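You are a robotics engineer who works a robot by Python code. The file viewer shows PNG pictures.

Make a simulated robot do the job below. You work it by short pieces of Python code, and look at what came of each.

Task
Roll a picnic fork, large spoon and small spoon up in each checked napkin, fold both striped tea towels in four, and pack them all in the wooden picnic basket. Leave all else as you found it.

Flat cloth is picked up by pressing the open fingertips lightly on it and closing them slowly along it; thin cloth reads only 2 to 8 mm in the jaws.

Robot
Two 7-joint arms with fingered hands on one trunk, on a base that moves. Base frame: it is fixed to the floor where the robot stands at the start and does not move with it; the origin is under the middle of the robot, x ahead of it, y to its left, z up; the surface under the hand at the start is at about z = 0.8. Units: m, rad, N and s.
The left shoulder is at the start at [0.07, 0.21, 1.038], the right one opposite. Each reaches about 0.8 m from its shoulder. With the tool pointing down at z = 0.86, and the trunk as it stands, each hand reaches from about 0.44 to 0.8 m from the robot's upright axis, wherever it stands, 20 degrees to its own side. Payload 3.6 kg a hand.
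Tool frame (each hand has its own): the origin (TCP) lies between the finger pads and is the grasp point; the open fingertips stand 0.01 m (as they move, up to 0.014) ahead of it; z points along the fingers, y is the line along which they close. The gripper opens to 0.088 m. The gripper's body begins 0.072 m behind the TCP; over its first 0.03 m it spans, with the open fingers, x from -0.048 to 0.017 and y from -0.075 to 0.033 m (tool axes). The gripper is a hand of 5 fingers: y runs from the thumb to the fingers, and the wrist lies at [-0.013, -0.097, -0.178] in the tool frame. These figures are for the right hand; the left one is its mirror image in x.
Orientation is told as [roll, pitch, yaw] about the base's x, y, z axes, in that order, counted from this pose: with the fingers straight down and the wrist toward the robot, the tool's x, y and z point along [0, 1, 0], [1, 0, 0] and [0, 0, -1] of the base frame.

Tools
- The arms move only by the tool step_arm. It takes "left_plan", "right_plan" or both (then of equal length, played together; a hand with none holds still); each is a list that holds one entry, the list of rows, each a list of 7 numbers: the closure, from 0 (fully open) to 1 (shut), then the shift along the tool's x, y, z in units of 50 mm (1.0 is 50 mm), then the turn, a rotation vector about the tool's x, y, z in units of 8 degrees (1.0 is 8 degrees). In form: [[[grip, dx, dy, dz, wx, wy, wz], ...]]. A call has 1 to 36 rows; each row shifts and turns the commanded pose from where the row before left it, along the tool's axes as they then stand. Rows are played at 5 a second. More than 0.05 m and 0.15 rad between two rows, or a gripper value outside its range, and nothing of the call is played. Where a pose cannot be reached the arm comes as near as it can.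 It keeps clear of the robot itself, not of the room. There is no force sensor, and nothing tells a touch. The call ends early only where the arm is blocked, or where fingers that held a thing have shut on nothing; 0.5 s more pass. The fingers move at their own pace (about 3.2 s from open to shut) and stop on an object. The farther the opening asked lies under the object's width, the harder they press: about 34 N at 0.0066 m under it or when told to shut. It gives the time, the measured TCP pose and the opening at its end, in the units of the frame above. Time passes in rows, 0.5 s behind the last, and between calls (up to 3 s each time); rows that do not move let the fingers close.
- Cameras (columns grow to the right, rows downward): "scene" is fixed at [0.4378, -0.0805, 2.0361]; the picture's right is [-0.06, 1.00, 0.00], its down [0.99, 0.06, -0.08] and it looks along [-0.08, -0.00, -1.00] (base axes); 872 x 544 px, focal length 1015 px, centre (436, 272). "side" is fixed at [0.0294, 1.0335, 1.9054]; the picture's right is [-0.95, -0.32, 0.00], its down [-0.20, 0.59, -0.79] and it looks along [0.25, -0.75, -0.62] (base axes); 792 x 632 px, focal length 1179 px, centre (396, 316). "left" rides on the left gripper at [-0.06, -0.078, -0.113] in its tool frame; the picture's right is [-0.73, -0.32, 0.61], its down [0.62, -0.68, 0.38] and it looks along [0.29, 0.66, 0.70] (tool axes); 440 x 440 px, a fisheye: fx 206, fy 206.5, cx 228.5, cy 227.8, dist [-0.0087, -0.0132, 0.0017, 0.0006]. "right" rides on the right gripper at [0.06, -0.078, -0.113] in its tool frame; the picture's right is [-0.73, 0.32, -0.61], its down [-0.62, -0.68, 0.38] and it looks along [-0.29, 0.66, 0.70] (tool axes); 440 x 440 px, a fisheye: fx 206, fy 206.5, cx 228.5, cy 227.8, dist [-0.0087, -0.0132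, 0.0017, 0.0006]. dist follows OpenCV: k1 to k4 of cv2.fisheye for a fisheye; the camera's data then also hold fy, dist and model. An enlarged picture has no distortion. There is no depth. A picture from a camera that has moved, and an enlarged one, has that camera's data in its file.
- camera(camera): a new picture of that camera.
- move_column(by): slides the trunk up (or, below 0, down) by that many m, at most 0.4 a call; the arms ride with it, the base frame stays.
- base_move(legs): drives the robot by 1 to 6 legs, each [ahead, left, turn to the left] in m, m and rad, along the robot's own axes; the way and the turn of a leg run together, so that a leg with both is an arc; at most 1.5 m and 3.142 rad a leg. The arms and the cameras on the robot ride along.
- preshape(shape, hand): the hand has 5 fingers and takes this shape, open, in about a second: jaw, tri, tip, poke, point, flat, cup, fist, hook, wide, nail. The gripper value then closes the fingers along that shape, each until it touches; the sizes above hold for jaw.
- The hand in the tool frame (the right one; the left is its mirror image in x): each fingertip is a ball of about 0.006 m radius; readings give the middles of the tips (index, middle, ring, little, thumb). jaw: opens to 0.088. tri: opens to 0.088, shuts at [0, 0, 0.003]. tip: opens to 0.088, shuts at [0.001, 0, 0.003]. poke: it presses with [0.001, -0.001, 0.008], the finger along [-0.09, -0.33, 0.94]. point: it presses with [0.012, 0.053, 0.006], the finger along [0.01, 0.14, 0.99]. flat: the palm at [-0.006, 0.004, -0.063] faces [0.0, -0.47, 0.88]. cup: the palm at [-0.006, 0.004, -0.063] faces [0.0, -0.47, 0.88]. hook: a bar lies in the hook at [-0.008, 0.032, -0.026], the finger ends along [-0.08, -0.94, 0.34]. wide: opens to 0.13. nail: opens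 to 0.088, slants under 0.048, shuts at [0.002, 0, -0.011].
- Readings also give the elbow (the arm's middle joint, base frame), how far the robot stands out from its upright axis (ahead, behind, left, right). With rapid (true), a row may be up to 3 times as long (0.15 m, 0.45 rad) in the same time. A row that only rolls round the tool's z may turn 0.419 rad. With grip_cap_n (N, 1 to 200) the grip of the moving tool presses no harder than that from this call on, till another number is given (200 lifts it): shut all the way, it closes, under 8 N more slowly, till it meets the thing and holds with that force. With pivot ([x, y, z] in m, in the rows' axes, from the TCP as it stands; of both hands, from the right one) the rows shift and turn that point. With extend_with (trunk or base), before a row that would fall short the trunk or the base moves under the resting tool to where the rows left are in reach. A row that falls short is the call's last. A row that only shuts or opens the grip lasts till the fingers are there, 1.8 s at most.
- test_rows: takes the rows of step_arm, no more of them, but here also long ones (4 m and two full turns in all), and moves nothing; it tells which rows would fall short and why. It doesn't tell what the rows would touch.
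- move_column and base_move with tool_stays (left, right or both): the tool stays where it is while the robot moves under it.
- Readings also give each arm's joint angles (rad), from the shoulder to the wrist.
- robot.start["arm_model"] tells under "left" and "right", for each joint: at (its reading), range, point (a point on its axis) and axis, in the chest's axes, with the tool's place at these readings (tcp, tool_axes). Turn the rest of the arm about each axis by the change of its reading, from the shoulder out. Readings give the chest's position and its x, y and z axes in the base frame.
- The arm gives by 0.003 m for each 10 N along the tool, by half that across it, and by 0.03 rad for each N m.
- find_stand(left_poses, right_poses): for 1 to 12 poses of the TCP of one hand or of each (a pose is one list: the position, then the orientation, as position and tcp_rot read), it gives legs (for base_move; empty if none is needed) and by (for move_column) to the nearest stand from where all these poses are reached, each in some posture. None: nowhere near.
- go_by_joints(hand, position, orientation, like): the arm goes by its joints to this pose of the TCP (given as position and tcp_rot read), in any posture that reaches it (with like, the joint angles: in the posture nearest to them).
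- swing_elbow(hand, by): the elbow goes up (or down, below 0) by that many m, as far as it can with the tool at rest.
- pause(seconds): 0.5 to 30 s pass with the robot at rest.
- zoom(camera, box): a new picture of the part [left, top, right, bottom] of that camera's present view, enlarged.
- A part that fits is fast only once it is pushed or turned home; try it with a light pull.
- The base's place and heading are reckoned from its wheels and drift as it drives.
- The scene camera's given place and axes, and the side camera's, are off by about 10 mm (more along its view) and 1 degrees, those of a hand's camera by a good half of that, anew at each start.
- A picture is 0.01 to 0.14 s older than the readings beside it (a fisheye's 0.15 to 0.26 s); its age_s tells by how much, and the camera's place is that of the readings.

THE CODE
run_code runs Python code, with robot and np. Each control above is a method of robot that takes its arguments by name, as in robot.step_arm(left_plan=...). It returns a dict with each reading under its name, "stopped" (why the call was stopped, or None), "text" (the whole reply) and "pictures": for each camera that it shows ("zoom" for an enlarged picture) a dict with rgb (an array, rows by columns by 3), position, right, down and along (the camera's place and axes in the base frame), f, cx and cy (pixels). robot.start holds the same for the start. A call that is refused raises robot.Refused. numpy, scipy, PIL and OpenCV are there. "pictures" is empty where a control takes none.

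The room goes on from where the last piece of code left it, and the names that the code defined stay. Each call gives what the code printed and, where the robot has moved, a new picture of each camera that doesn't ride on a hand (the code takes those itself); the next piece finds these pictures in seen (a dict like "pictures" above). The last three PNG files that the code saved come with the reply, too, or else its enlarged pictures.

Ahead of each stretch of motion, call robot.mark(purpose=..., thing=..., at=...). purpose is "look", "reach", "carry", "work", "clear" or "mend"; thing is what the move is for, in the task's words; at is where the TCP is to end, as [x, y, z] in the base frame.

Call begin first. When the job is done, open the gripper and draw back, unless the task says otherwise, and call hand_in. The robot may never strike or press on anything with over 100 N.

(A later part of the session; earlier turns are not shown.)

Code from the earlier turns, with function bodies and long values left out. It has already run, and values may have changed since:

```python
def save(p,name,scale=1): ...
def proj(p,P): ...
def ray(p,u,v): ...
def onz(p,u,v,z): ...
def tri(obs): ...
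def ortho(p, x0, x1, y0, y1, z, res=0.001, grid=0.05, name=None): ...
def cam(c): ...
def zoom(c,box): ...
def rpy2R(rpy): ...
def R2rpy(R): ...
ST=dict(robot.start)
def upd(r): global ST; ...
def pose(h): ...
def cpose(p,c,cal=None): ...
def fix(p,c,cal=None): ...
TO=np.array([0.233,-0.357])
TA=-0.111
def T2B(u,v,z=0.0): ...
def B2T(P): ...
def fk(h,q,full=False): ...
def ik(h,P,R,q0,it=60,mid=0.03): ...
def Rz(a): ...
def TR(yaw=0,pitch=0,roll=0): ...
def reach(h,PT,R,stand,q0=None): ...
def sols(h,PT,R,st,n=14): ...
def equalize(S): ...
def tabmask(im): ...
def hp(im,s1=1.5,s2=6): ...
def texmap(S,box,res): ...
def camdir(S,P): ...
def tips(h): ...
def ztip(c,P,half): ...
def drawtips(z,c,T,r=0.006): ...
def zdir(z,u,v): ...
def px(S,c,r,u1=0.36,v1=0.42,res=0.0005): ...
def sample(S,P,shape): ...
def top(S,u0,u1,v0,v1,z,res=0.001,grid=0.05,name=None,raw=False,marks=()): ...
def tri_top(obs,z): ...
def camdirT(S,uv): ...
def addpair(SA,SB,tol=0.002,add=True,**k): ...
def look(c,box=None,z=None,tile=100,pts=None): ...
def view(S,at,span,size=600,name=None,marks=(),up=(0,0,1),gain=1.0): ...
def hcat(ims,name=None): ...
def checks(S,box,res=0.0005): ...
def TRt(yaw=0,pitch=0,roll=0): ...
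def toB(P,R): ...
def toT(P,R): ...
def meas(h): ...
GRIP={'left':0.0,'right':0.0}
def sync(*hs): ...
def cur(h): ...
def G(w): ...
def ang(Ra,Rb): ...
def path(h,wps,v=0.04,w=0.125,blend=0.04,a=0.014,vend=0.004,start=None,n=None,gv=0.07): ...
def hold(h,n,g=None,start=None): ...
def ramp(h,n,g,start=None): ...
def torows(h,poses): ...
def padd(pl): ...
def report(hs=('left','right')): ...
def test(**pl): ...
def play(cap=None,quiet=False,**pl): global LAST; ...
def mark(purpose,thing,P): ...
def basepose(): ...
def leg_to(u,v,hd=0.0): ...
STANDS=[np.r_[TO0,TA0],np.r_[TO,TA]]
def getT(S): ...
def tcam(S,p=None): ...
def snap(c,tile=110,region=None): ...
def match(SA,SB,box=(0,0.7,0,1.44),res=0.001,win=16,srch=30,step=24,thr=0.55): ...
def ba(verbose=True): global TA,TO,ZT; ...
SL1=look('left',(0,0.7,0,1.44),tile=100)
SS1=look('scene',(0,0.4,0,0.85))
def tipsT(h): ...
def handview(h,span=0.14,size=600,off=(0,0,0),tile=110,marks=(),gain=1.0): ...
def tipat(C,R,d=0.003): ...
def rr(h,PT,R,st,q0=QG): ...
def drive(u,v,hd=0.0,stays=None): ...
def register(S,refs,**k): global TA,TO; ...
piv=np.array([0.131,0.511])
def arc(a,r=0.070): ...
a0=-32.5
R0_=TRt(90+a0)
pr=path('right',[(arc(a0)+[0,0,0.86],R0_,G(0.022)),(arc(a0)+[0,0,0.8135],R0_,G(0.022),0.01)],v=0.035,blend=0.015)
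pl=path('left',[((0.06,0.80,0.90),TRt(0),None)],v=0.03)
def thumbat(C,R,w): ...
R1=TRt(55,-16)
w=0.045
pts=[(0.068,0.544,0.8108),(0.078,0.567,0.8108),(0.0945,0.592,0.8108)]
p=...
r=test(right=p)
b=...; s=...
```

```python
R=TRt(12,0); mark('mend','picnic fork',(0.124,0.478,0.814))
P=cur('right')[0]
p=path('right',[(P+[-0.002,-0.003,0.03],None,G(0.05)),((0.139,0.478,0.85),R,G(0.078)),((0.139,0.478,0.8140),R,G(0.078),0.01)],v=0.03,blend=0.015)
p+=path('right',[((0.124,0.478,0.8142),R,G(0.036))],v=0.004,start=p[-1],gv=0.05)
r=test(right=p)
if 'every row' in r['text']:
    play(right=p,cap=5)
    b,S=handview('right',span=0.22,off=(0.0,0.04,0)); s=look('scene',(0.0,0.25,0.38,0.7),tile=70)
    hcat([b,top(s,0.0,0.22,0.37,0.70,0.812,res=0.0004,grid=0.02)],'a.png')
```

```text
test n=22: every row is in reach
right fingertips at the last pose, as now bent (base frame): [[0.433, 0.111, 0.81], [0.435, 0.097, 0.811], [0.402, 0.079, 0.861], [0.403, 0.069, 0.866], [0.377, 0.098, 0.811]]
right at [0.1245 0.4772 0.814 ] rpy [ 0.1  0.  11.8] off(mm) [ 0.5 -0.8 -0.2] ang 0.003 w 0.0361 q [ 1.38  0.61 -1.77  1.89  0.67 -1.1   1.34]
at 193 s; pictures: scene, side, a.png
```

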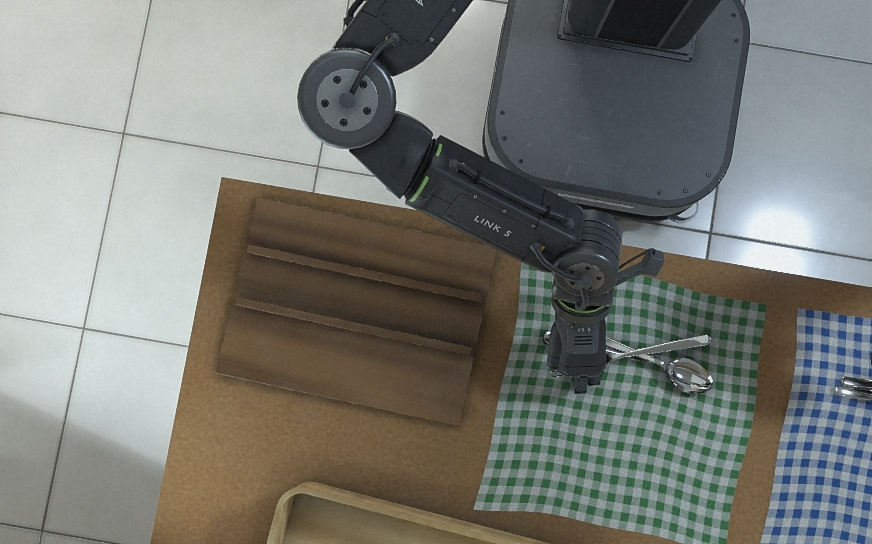

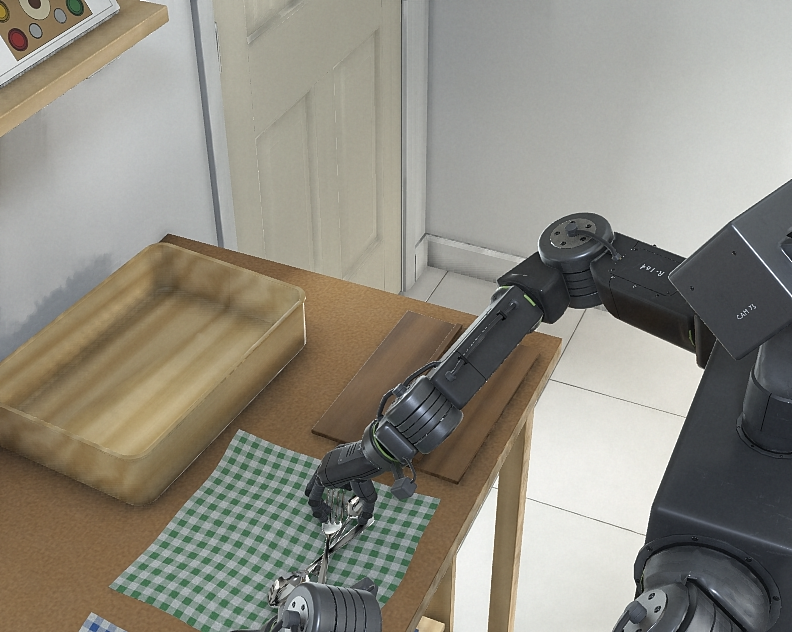

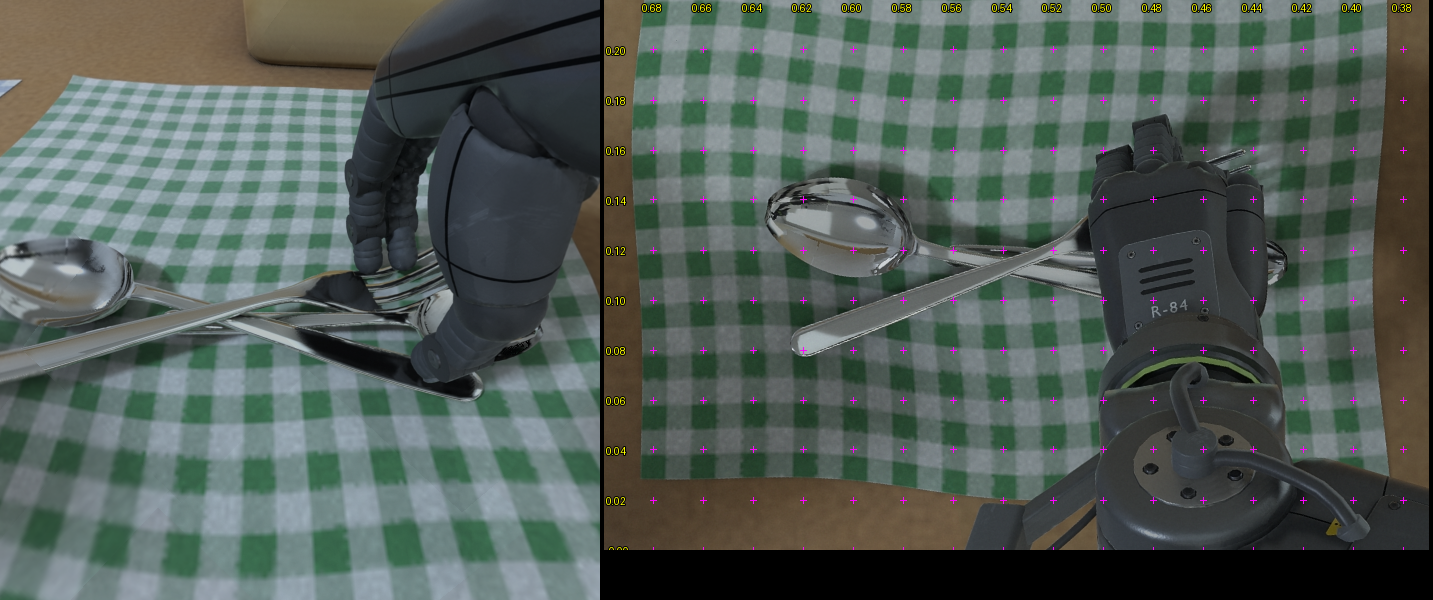

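```python
mark('clear','picnic fork',(0.06,0.43,0.87))
P=cur('right')[0]
play(right=path('right',[(P+[0,0,0.025],None,G(0.046),0.01),((0.06,0.43,0.87),TRt(8),G(0.046))],v=0.03,blend=0.012),quiet=True)
mark('reach','checked napkin',(0.042,0.43,0.811))
for h in('right','left'): upd(robot.preshape(shape='jaw',hand=h)); GRIP[h]=0.0
pr=path('right',[((0.042,0.43,0.84),TRt(8),G(0.045))],v=0.03)
pl=path('left',[((0.045,0.66,0.86),TRt(-8),G(0.035)),((0.044,0.64,0.84),TRt(-8),G(0.045))],v=0.03)
r=test(right=pr,left=pl)
if 'every row' in r['text']:
    play(right=pr,left=pl,cap=12); print(ST['left_fingertips'],ST['right_fingertips'])
    a=look('left',(-0.02,0.2,0.38,0.7),tile=110); b=look('right',(-0.02,0.2,0.38,0.7),tile=110); s=look('scene',(0.0,0.35,0.38,0.7),tile=70)
    hcat([top(S,-0.02,0.2,0.37,0.70,0.804,res=0.0006,grid=0.02) for S in(a,b,s)],'a.png')
```

```text
test n=12: every row is in reach
left fingertips at the last pose, as now bent (base frame): [[0.389, 0.253, 0.838], [0.394, 0.267, 0.837], [0.392, 0.282, 0.839], [0.393, 0.296, 0.853], [0.295, 0.282, 0.839]]
right fingertips at the last pose, as now bent (base frame): [[0.368, 0.069, 0.837], [0.37, 0.054, 0.836], [0.37, 0.04, 0.839], [0.367, 0.027, 0.854], [0.269, 0.06, 0.838]]
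right at [0.0414 0.4283 0.8393] rpy [ 0.2 -0.2  8.1] off(mm) [-0.6 -1.7 -0.7] ang 0.005 w 0.0448 q [ 1.42  0.85 -1.81  2.29  0.6  -1.27  1.5 ]
left at [0.0438 0.6382 0.8404] rpy [ 0.2  0.2 -7.9] off(mm) [-0.2 -1.8  0.4] ang 0.005 w 0.0442 q [ 1.26  0.78 -1.63  2.26  0.58 -1.4   1.45]
[[-0.0055, 0.0277, 0.0029], [0.0093, 0.0273, 0.0036], [0.0229, 0.0285, 0.0003], [0.036, 0.0299, -0.0097], [-0.0006, -0.029, 0.0024]] [[0.0051, 0.0288, 0.0028], [-0.0095, 0.0289, 0.0027], [-0.0232, 0.029, 0.0006], [-0.0358, 0.0305, -0.0108], [-0.0002, -0.0293, 0.0022]]
at 200 s; pictures: scene, side, a.png
```

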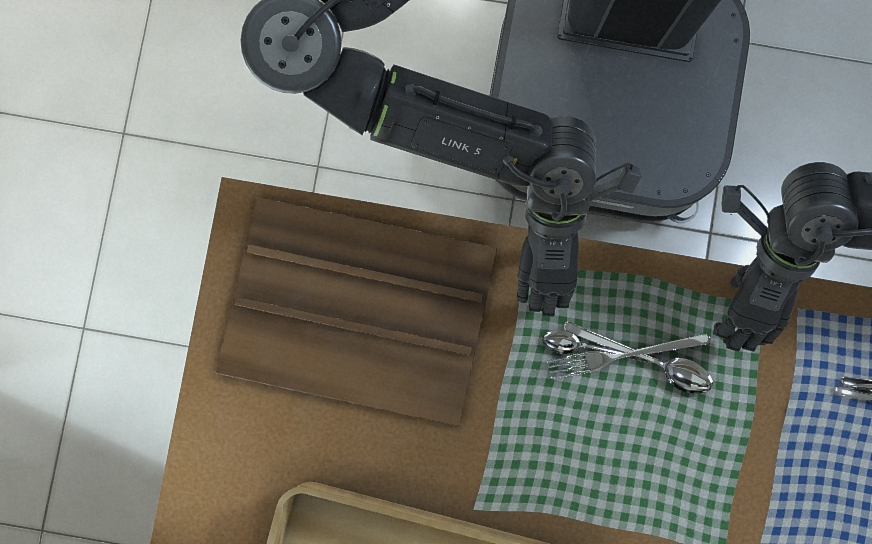

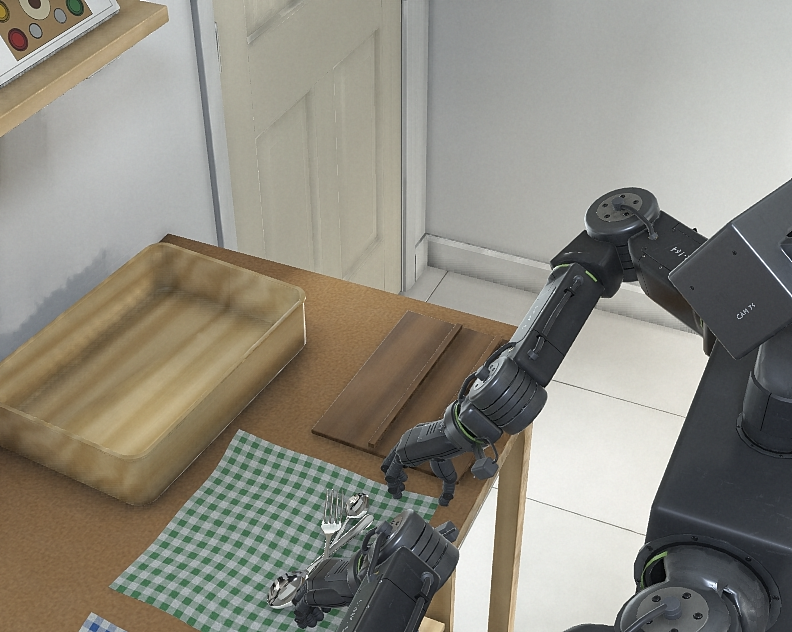

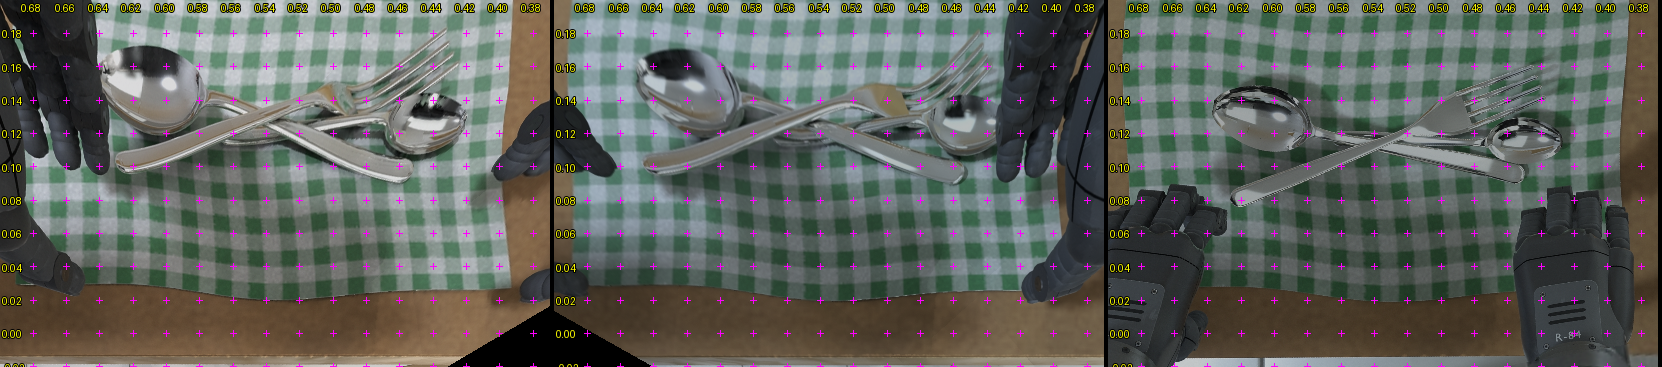

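```python
sync()
Y={'right':8,'left':-8}; V={'right':0.43,'left':0.638}; U={'right':0.044,'left':0.046}
pl={h:path(h,[((U[h],V[h],0.8105),TRt(Y[h],-1.5),G(0.045))],v=0.009) for h in Y}
play(**pl,cap=12); print(ST['left_fingertips'],ST['right_fingertips'])
def both(span=0.12,size=520,off=(0,0,0.005),gain=1.0,tile=130):
    return [handview(h,span=span,size=size,off=off,gain=gain,tile=tile)[0] for h in('left','right')]
hcat(both(),'a.png')
```

```text
right at [0.0443 0.4296 0.811 ] rpy [-0.3 -1.4  8.1] off(mm) [ 0.3 -0.4  0.5] ang 0.005 w 0.0448 q [ 1.35  0.83 -1.84  2.24  0.48 -1.24  1.53]
left at [0.0457 0.6381 0.8108] rpy [-0.1 -1.7 -8. ] off(mm) [-0.3  0.1  0.3] ang 0.004 w 0.0442 q [ 1.26  0.78 -1.74  2.23  0.47 -1.32  1.52]
[[-0.0055, 0.0277, 0.0029], [0.0093, 0.0273, 0.0036], [0.0229, 0.0285, 0.0003], [0.036, 0.0299, -0.0097], [-0.0006, -0.029, 0.0024]] [[0.0051, 0.0288, 0.0028], [-0.0095, 0.0289, 0.0027], [-0.0232, 0.029, 0.0006], [-0.0358, 0.0305, -0.0108], [-0.0002, -0.0293, 0.0022]]
at 201 s; pictures: scene, side, a.png
```

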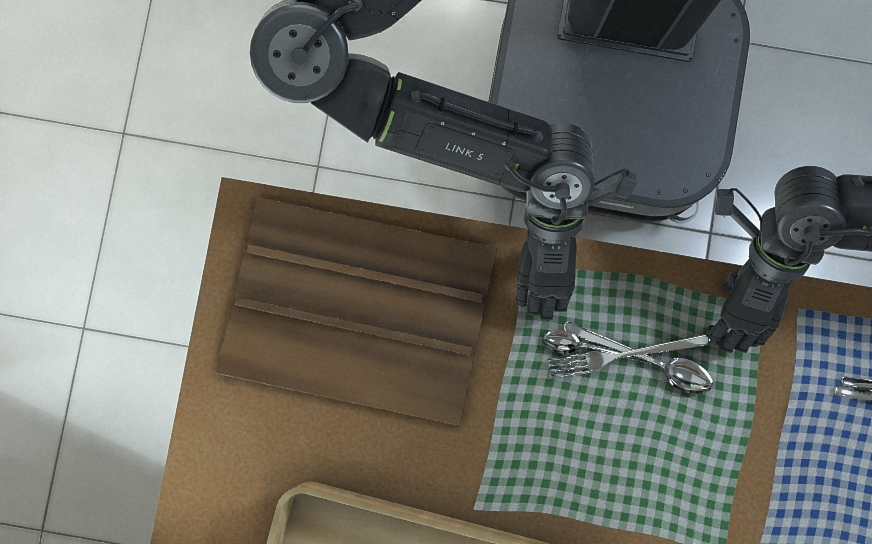

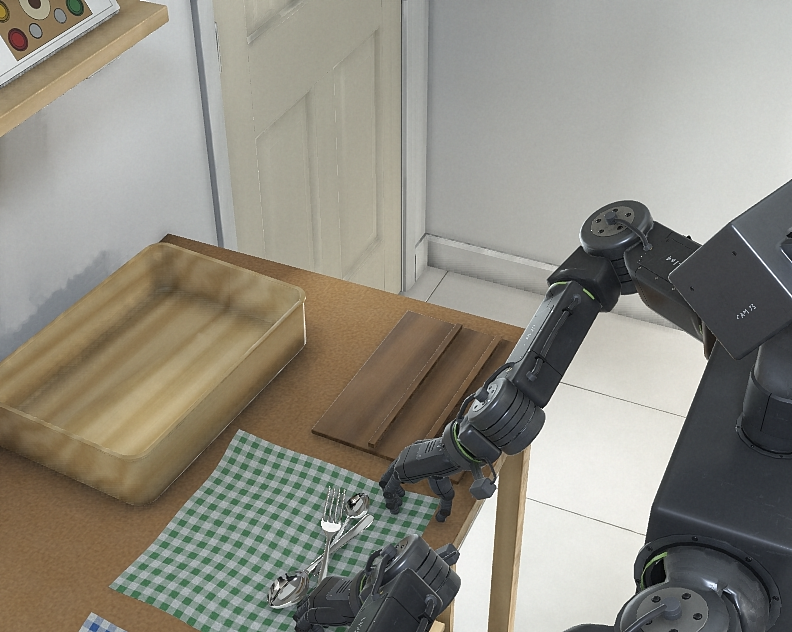

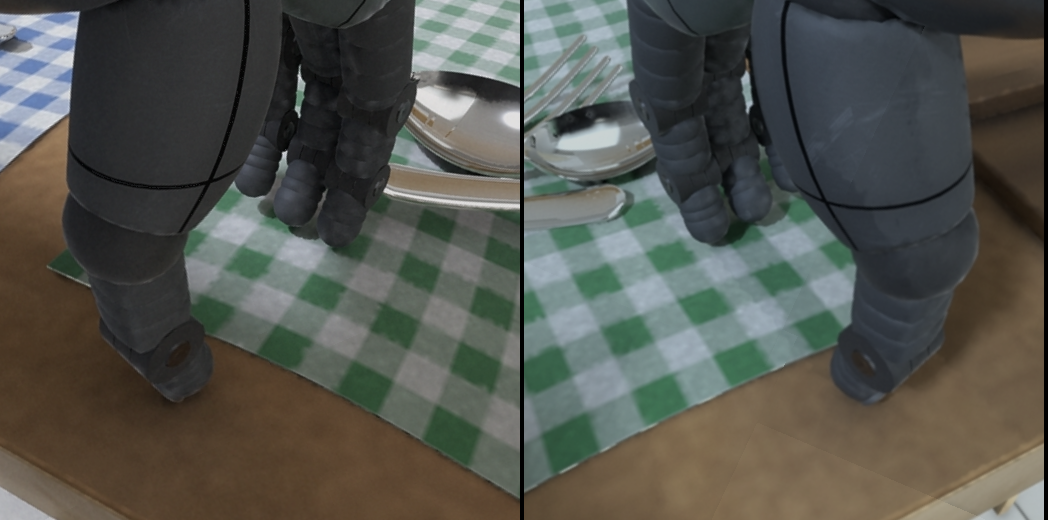

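```python
pl={h:path(h,[((U[h],V[h],0.8075),None,None)],v=0.003) for h in Y}
play(**pl,cap=12); print(ST['left_fingertips'],ST['right_fingertips'])
hcat(both(),'a.png')
```

```text
right at [0.0437 0.4299 0.8099] rpy [-0.2 -1.2  8.1] off(mm) [-0.3 -0.1  2.4] ang 0.006 w 0.0448 q [ 1.35  0.82 -1.84  2.24  0.48 -1.24  1.53]
left at [0.0459 0.6373 0.8105] rpy [-0.2 -1.6 -8. ] off(mm) [-0.1 -0.7  3. ] ang 0.004 w 0.0445 q [ 1.26  0.77 -1.74  2.22  0.47 -1.31  1.52]
[[-0.0055, 0.0277, 0.0029], [0.0093, 0.0273, 0.0036], [0.0229, 0.0285, 0.0003], [0.036, 0.0299, -0.0097], [-0.0008, -0.0287, 0.0018]] [[0.0051, 0.0288, 0.0028], [-0.0095, 0.0289, 0.0027], [-0.0232, 0.029, 0.0006], [-0.0358, 0.0305, -0.0108], [-0.0002, -0.0293, 0.0022]]
at 202 s; pictures: scene, side, a.png
```

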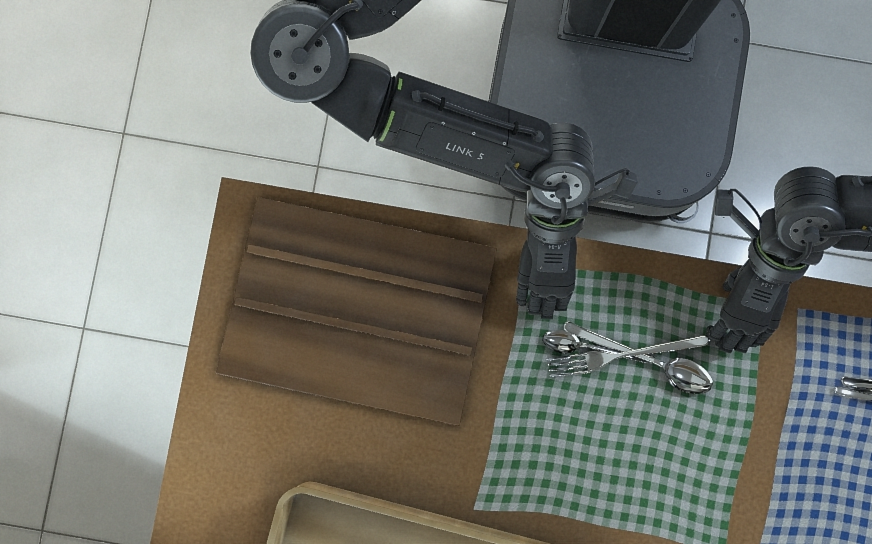

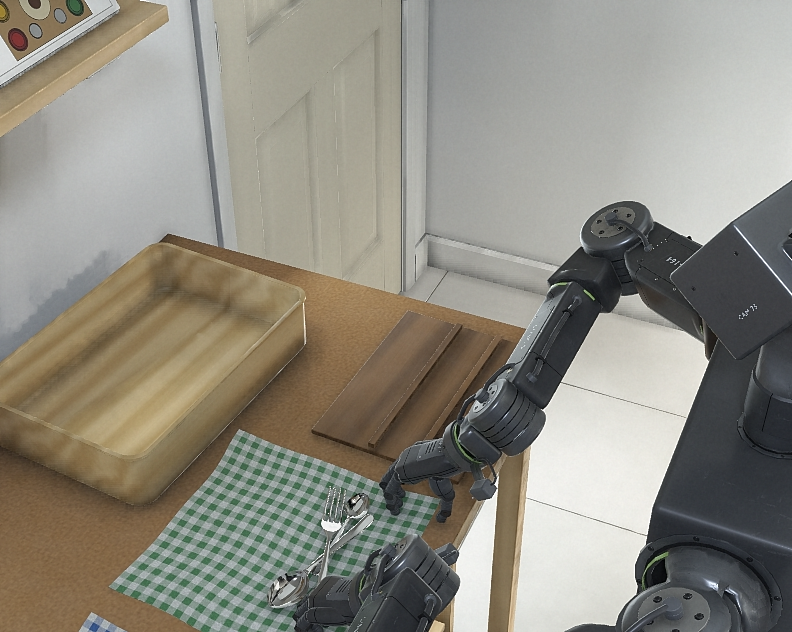

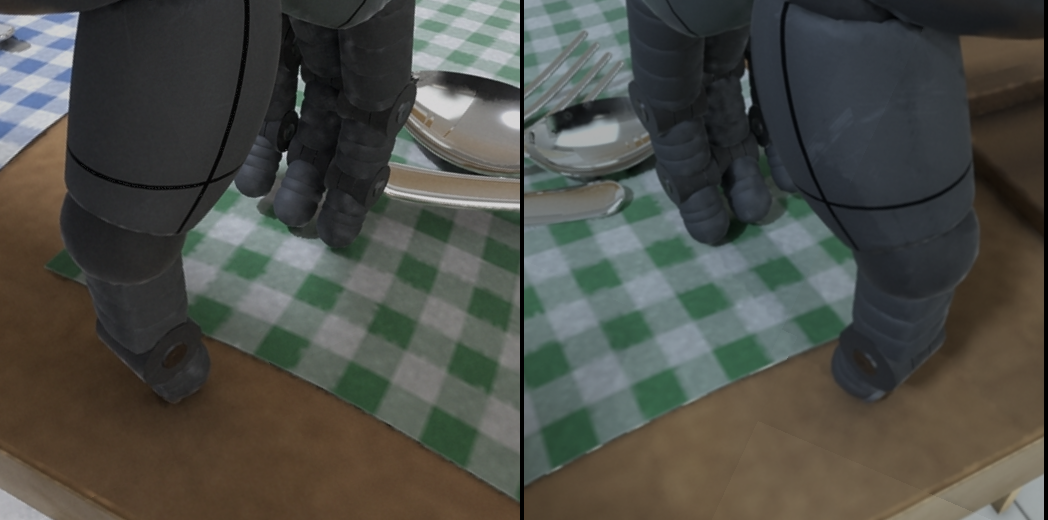

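```python
mark('work','checked napkin',(0.064,0.433,0.81))
pl={}
for h in Y:
    R=TRt(Y[h],0.5); d=R[:,1]*[1,1,0]; P=np.array([U[h],V[h],0.8085])
    p=[(P,R,G(0.045))]*2
    p+=path(h,[(P+d*0.018,R,G(0.004))],start=p[-1],v=0.003,gv=0.04,n=12)
    p+=[(p[-1][0],p[-1][1],1.0)]*2
    pl[h]=p
play(**pl,cap=12); print(ST['left_fingertips'],ST['right_fingertips'])
a=look('left',(-0.0,0.1,0.39,0.47),z=[0.8,0.84],tile=60); b=look('right',(0.0,0.1,0.6,0.68),z=[0.8,0.84],tile=60)
hcat(both()+[view(b,meas('left')[0],0.1,380),view(a,meas('right')[0],0.1,380)],'a.png')
```

```text
right at [0.0615 0.4326 0.8099] rpy [-0.2  0.6  8.1] off(mm) [-0.3  0.1  1.4] ang 0.003 w 0.0 q [ 1.36  0.79 -1.81  2.16  0.57 -1.21  1.47]
left at [0.0638 0.6348 0.8097] rpy [-0.2  0.1 -8. ] off(mm) [-0.  -0.7  1.2] ang 0.007 w 0.007 q [ 1.27  0.75 -1.71  2.14  0.54 -1.28  1.46]
[[-0.0054, 0.0086, 0.0028], [0.0084, 0.0081, 0.0018], [0.023, 0.0054, 0.0013], [0.0357, 0.0072, -0.0104], [-0.0011, -0.0021, -0.0001]] [[0.0048, 0.0032, 0.0042], [-0.0091, 0.0005, 0.0033], [-0.0238, -0.0021, 0.0001], [-0.0359, 0.0007, -0.0098], [-0.0006, -0.0011, 0.0034]]
at 207 s; pictures: scene, side, a.png
```

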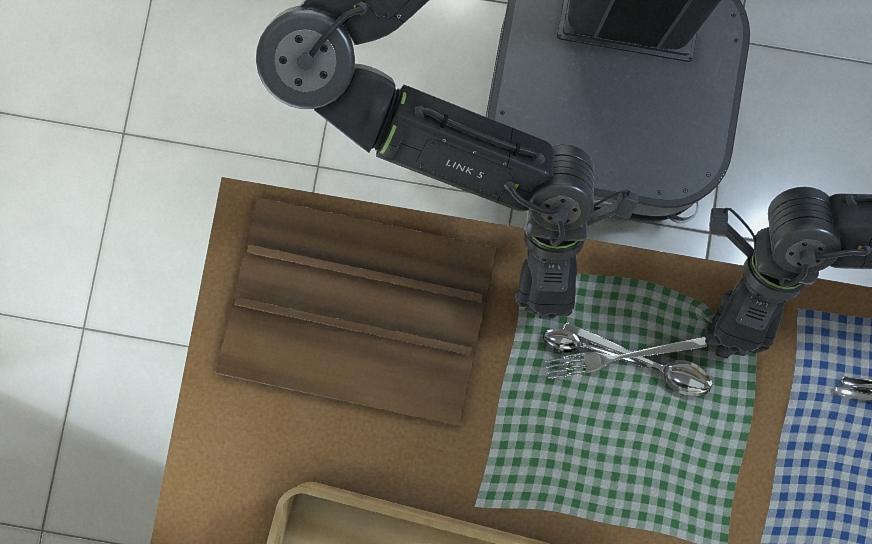

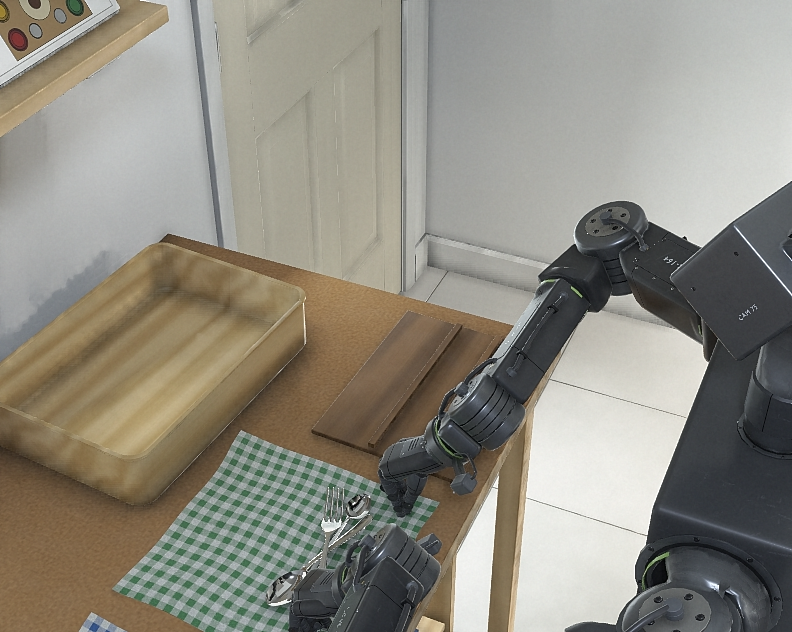

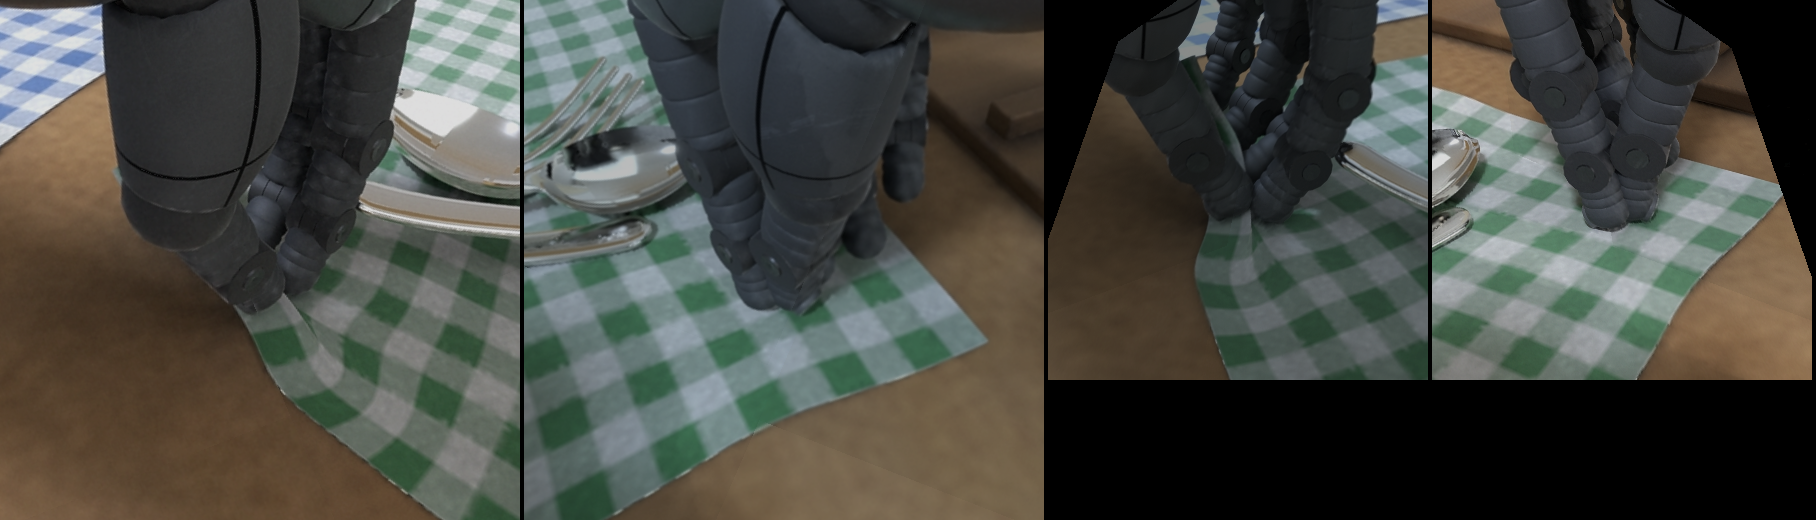

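```python
h='right'; mark('mend','checked napkin',(0.062,0.434,0.81))
R=TRt(8,-2); d=R[:,1]*[1,1,0]; P=np.array([0.052,0.433,0.807])
p=path(h,[((0.060,0.4325,0.817),None,G(0.012),0.004),(P+[0,0,0.010],R,G(0.042)),(P,R,G(0.042),0.004)],v=0.008,blend=0.004)
p+=[p[-1]]
play(right=p,cap=12); print(ST['right_fingertips'])
a=look('left',(-0.0,0.1,0.39,0.47),z=[0.8,0.84],tile=50); va=view(a,meas('right')[0],0.1,500)
p=path(h,[(P+d*0.012,R,G(0.004))],v=0.003,gv=0.04,n=12); p+=[(p[-1][0],p[-1][1],1.0)]*2
play(right=p,cap=12); print(ST['right_fingertips'])
a=look('left',(-0.0,0.1,0.39,0.47),z=[0.8,0.84],tile=50)
hcat([va,view(a,meas('right')[0],0.1,500),handview('right',0.12,500)[0]],'a.png')
```

```text
right at [0.0518 0.4329 0.8101] rpy [-0.1 -1.5  8.1] off(mm) [-0.2 -0.1  3.1] ang 0.009 w 0.042 q [ 1.35  0.81 -1.84  2.21  0.49 -1.23  1.52]
[[0.0051, 0.0274, 0.0043], [-0.0089, 0.0271, 0.003], [-0.0232, 0.0287, 0.0003], [-0.036, 0.0274, -0.0104], [-0.0003, -0.0273, 0.0021]]
right at [0.0636 0.435  0.8093] rpy [ 0.  -1.8  8.1] off(mm) [-0.3  0.4  2.3] ang 0.004 w 0.007 q [ 1.35  0.79 -1.83  2.17  0.5  -1.21  1.51]
[[0.0051, 0.009, 0.0027], [-0.0091, 0.008, 0.0019], [-0.0235, 0.0042, 0.0002], [-0.0372, 0.0072, -0.0105], [0.0001, -0.0019, -0.0003]]
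at 215 s; pictures: scene, side, a.png
```

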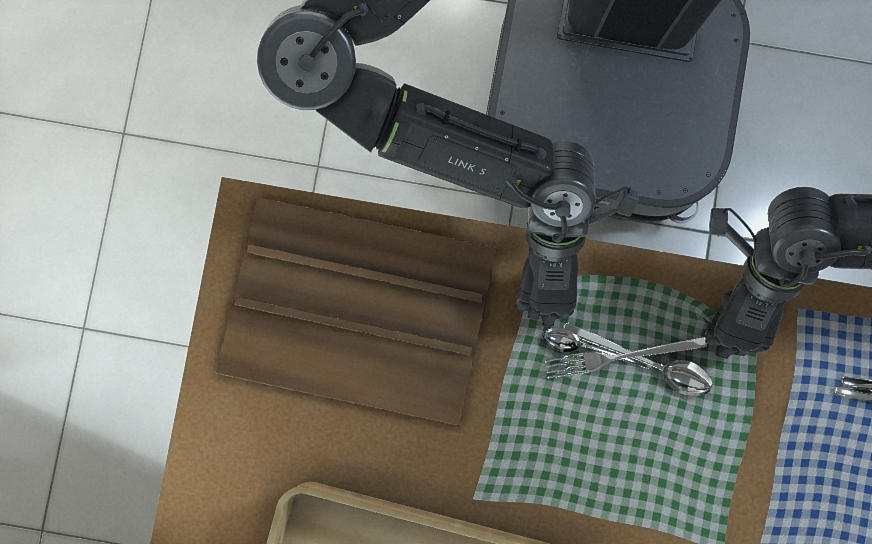

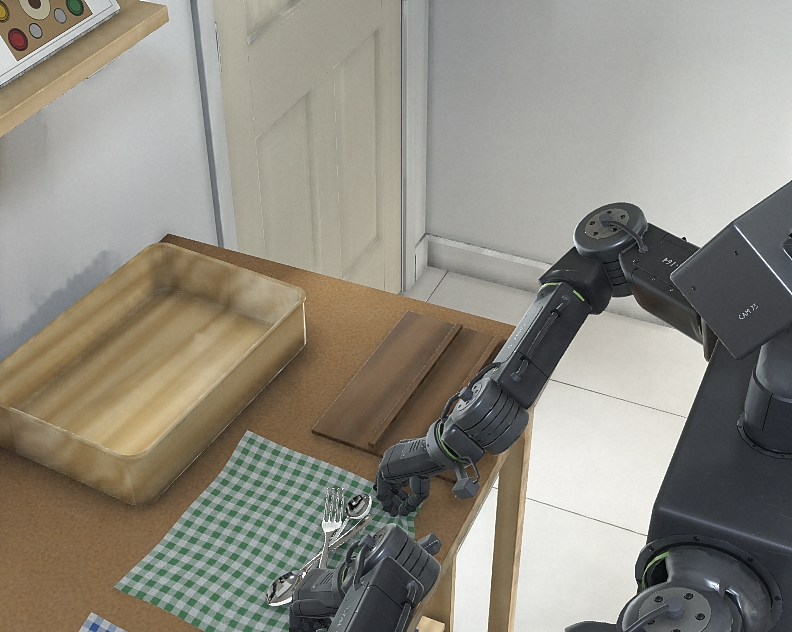

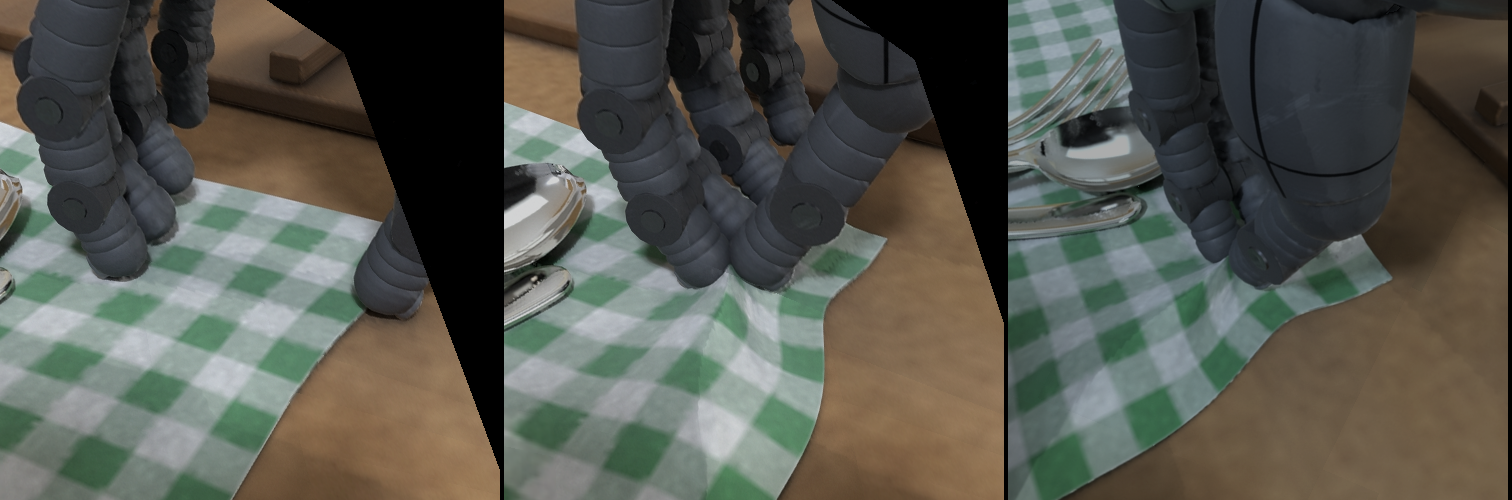

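```python
mark('work','checked napkin',(0.15,0.435,0.85))
Vv={'right':0.435,'left':0.635}
pl={h:path(h,[((0.070,Vv[h],0.836),TRt(Y[h],-2),1.0),((0.105,Vv[h],0.858),TRt(Y[h],-6),1.0),((0.152,Vv[h],0.852),TRt(Y[h],-10),1.0)],v=0.009,blend=0.02) for h in Y}
r=test(**pl); play(**pl)
a=look('left',(0.02,0.22,0.38,0.7),z=[0.8,0.86],tile=110); b=look('right',(0.02,0.22,0.38,0.7),z=[0.8,0.86],tile=110); s=look('scene',(0.0,0.35,0.38,0.7),tile=80)
hcat([view(a,(0.13,0.55,0.825),0.26,560),view(b,(0.13,0.52,0.825),0.26,560),top(s,-0.02,0.35,0.36,0.72,0.81,res=0.00066)],'a.png')
```

```text
test n=14: every row is in reach
left fingertips at the last pose, as now bent (base frame): [[0.457, 0.249, 0.85], [0.461, 0.262, 0.851], [0.461, 0.277, 0.852], [0.463, 0.289, 0.863], [0.448, 0.255, 0.851]]
right fingertips at the last pose, as now bent (base frame): [[0.439, 0.062, 0.851], [0.438, 0.047, 0.851], [0.434, 0.033, 0.853], [0.436, 0.02, 0.863], [0.428, 0.057, 0.852]]
right at [0.1519 0.4343 0.8519] rpy [ 0.1 -9.7  8.1] off(mm) [-0.1 -0.7 -0.1] ang 0.006 w 0.0039 q [ 1.42  0.75 -1.76  1.97  0.52 -1.08  1.41]
left at [0.1523 0.6345 0.8516] rpy [  0.1 -10.3  -8.3] off(mm) [ 0.3 -0.5 -0.4] ang 0.007 w 0.0042 q [ 1.33  0.71 -1.65  1.96  0.48 -1.16  1.38]
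at 218 s; pictures: scene, side, a.png
```

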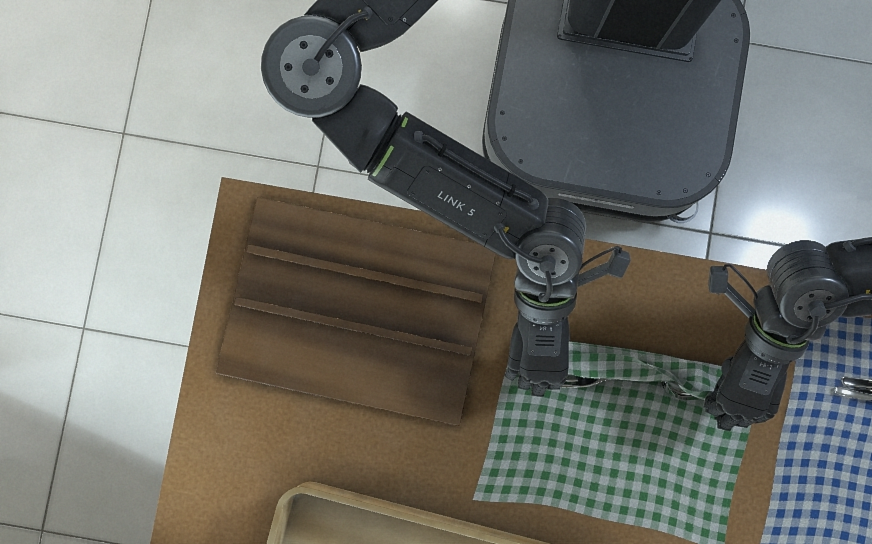

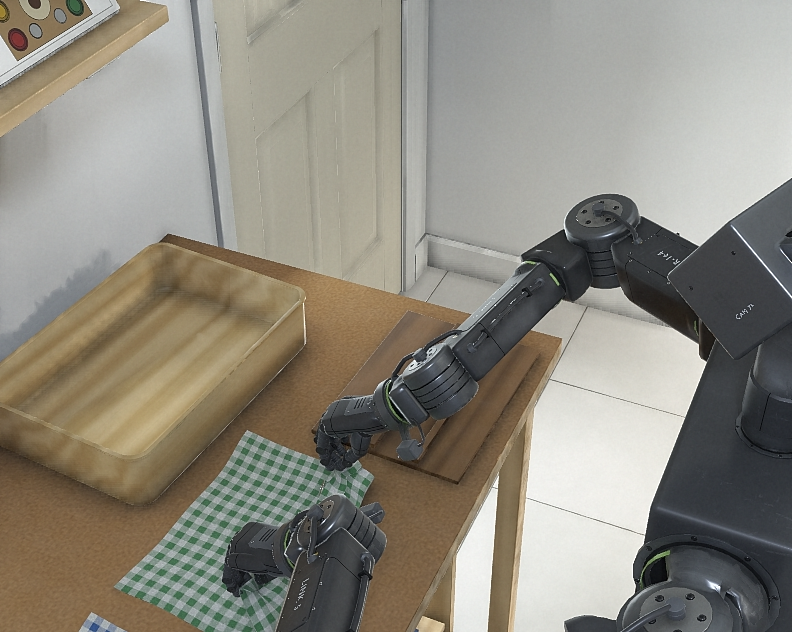

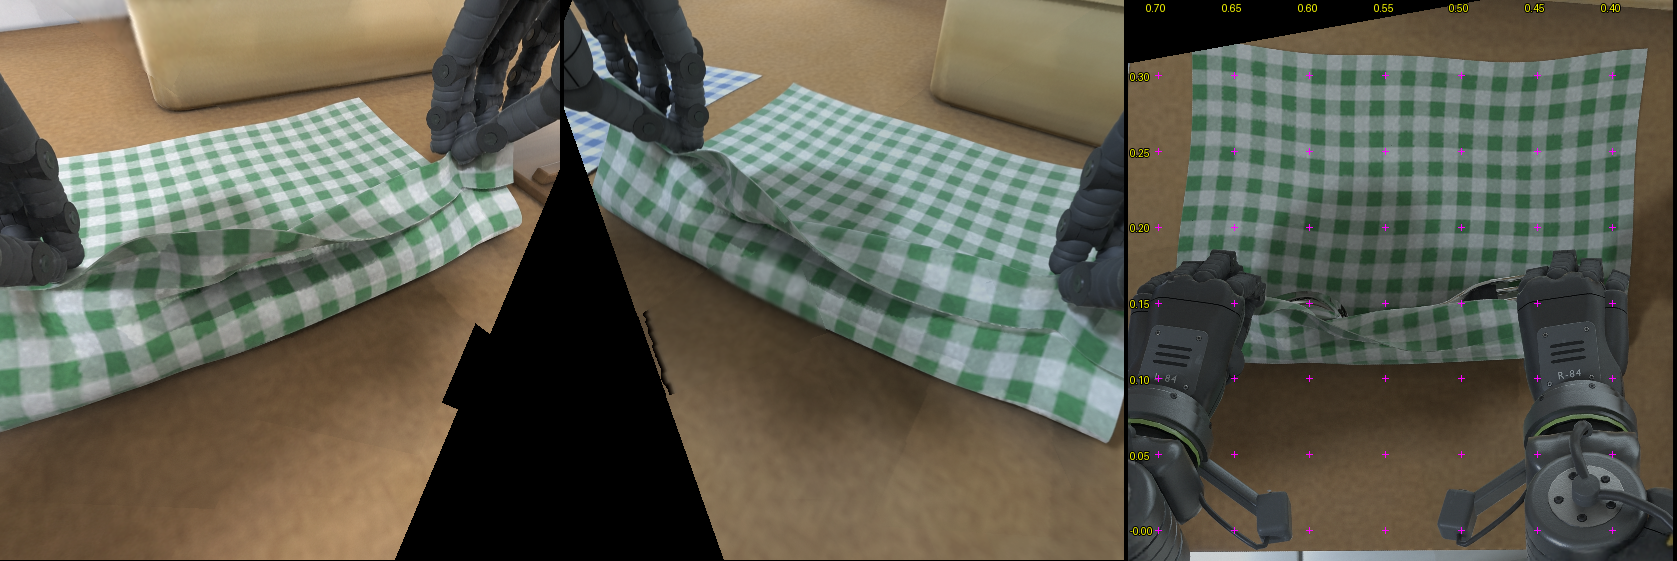

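```python
mark('work','checked napkin',(0.193,0.432,0.82))
Vv={'right':0.431,'left':0.639}
pl={h:path(h,[((0.186,Vv[h],0.846),TRt(Y[h],-4),1.0),((0.195,Vv[h],0.822),TRt(Y[h],4),1.0)],v=0.008,blend=0.015) for h in Y}
play(**pl)
def napviews(u,v=0.535,scene=True,span=0.26,name='a.png',z=0.82,size=560):
    bx=(u-0.11,u+0.11,v-0.16,v+0.16)
    a=look('left',bx,z=[0.8,0.86],tile=110); b=look('right',bx,z=[0.8,0.86],tile=110)
    ims=[view(a,(u,v+0.015,z),span,size),view(b,(u,v-0.015,z),span,size)]
    if scene: s=look('scene',(0.0,0.35,0.36,0.72),tile=80); ims.append(top(s,-0.02,0.35,0.36,0.72,0.815,res=0.00066))
    hcat(ims,name); return a,b
napviews(0.16);
```

```text
right at [0.195  0.4307 0.8224] rpy [0.  4.1 7.9] off(mm) [ 0.  -0.3  0.4] ang 0.002 w 0.0039 q [ 1.46  0.6  -1.78  1.59  0.94 -0.98  1.1 ]
left at [0.1951 0.6383 0.8221] rpy [-0.1  3.9 -8.3] off(mm) [ 0.1 -0.7  0.1] ang 0.005 w 0.0042 q [ 1.37  0.57 -1.66  1.59  0.88 -1.05  1.09]
at 221 s; pictures: scene, side, a.png
```

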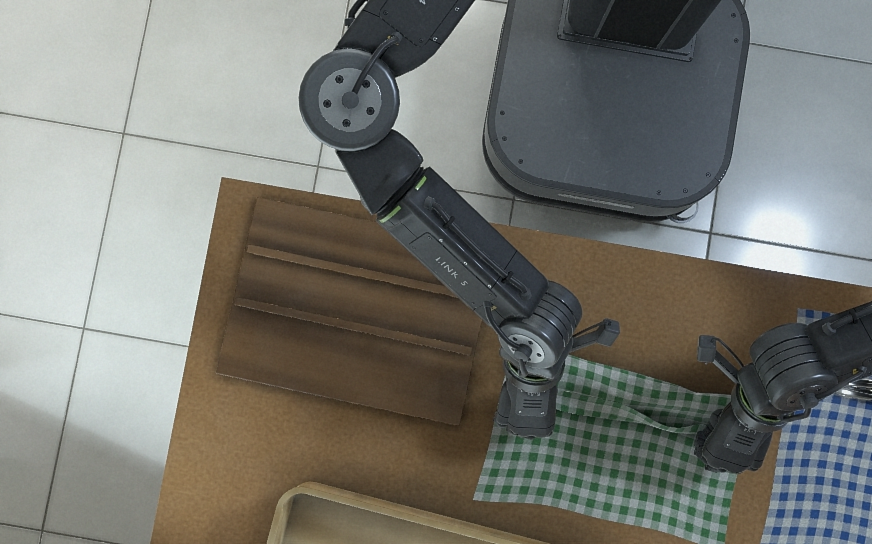

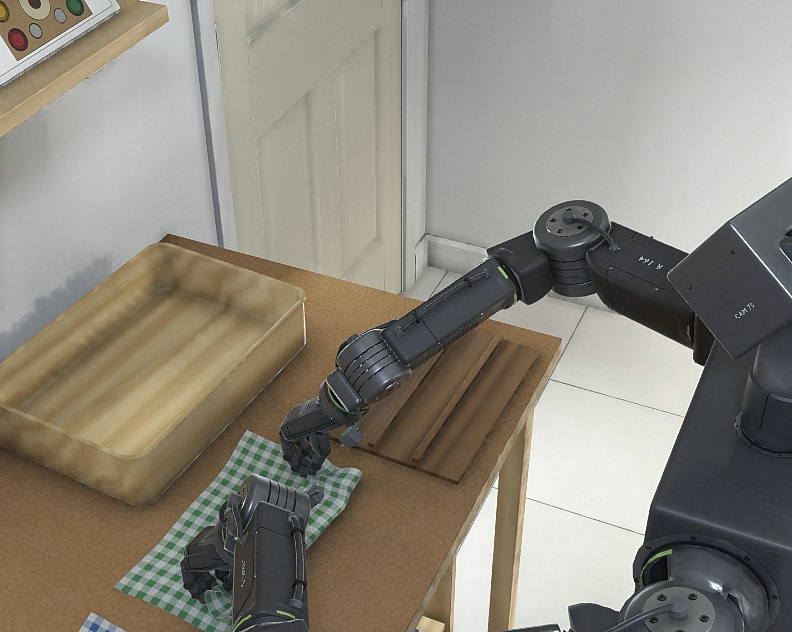

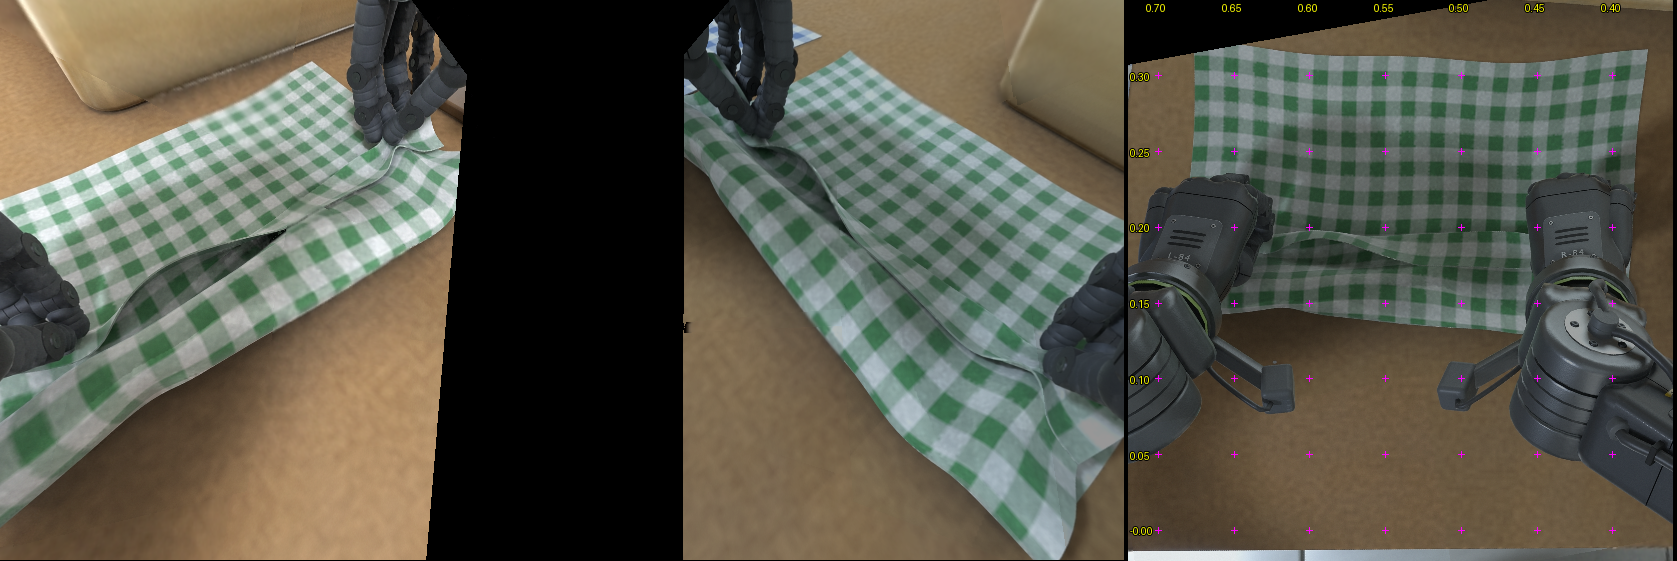

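```python
mark('clear','checked napkin',(0.288,0.432,0.845))
Vv={'right':0.432,'left':0.632}; Uf={'right':0.288,'left':0.294}
pl={}
for h in Y:
    P=cur(h)[0]
    p=path(h,[(P+[0.008,0,-0.002],None,G(0.022),0.003),(P+[0.03,0,0.012],None,G(0.03),0.008),((Uf[h],Vv[h],0.845),TRt(Y[h],1.5),G(0.033))],v=0.02,blend=0.012)
    pl[h]=p
r=test(**pl); play(**pl)
a=look('left',(0.1,0.35,0.38,0.7),z=[0.8,0.84],tile=110); b=look('right',(0.1,0.35,0.38,0.7),z=[0.8,0.84],tile=110); s=look('scene',(0.0,0.35,0.36,0.72),tile=80); d=look('side',(0.1,0.35,0.38,0.7),tile=90)
hcat([top(a,0.1,0.37,0.36,0.72,0.804,res=0.0007,grid=0.02),top(b,0.1,0.37,0.36,0.72,0.804,res=0.0007,grid=0.02),top(s,0.1,0.37,0.36,0.72,0.81,res=0.0007,grid=0.02)],'a.png')
```

```text
test n=12: every row is in reach
left fingertips at the last pose, as now bent (base frame): [[0.596, 0.231, 0.842], [0.601, 0.244, 0.842], [0.6, 0.259, 0.845], [0.605, 0.27, 0.855], [0.592, 0.237, 0.846]]
right fingertips at the last pose, as now bent (base frame): [[0.573, 0.043, 0.841], [0.571, 0.029, 0.843], [0.568, 0.016, 0.845], [0.571, 0.003, 0.855], [0.563, 0.04, 0.845]]
right at [0.2879 0.4311 0.8447] rpy [0.2 1.7 8.1] off(mm) [-0.1 -0.9 -0.3] ang 0.005 w 0.0314 q [ 1.48  0.4  -1.73  1.11  1.15 -0.86  0.78]
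left at [0.295  0.6314 0.845 ] rpy [-0.1  1.2 -8.4] off(mm) [ 1.  -0.6  0. ] ang 0.009 w 0.0302 q [ 1.41  0.34 -1.61  1.06  1.06 -0.92  0.76]
at 224 s; pictures: scene, side, a.png
```

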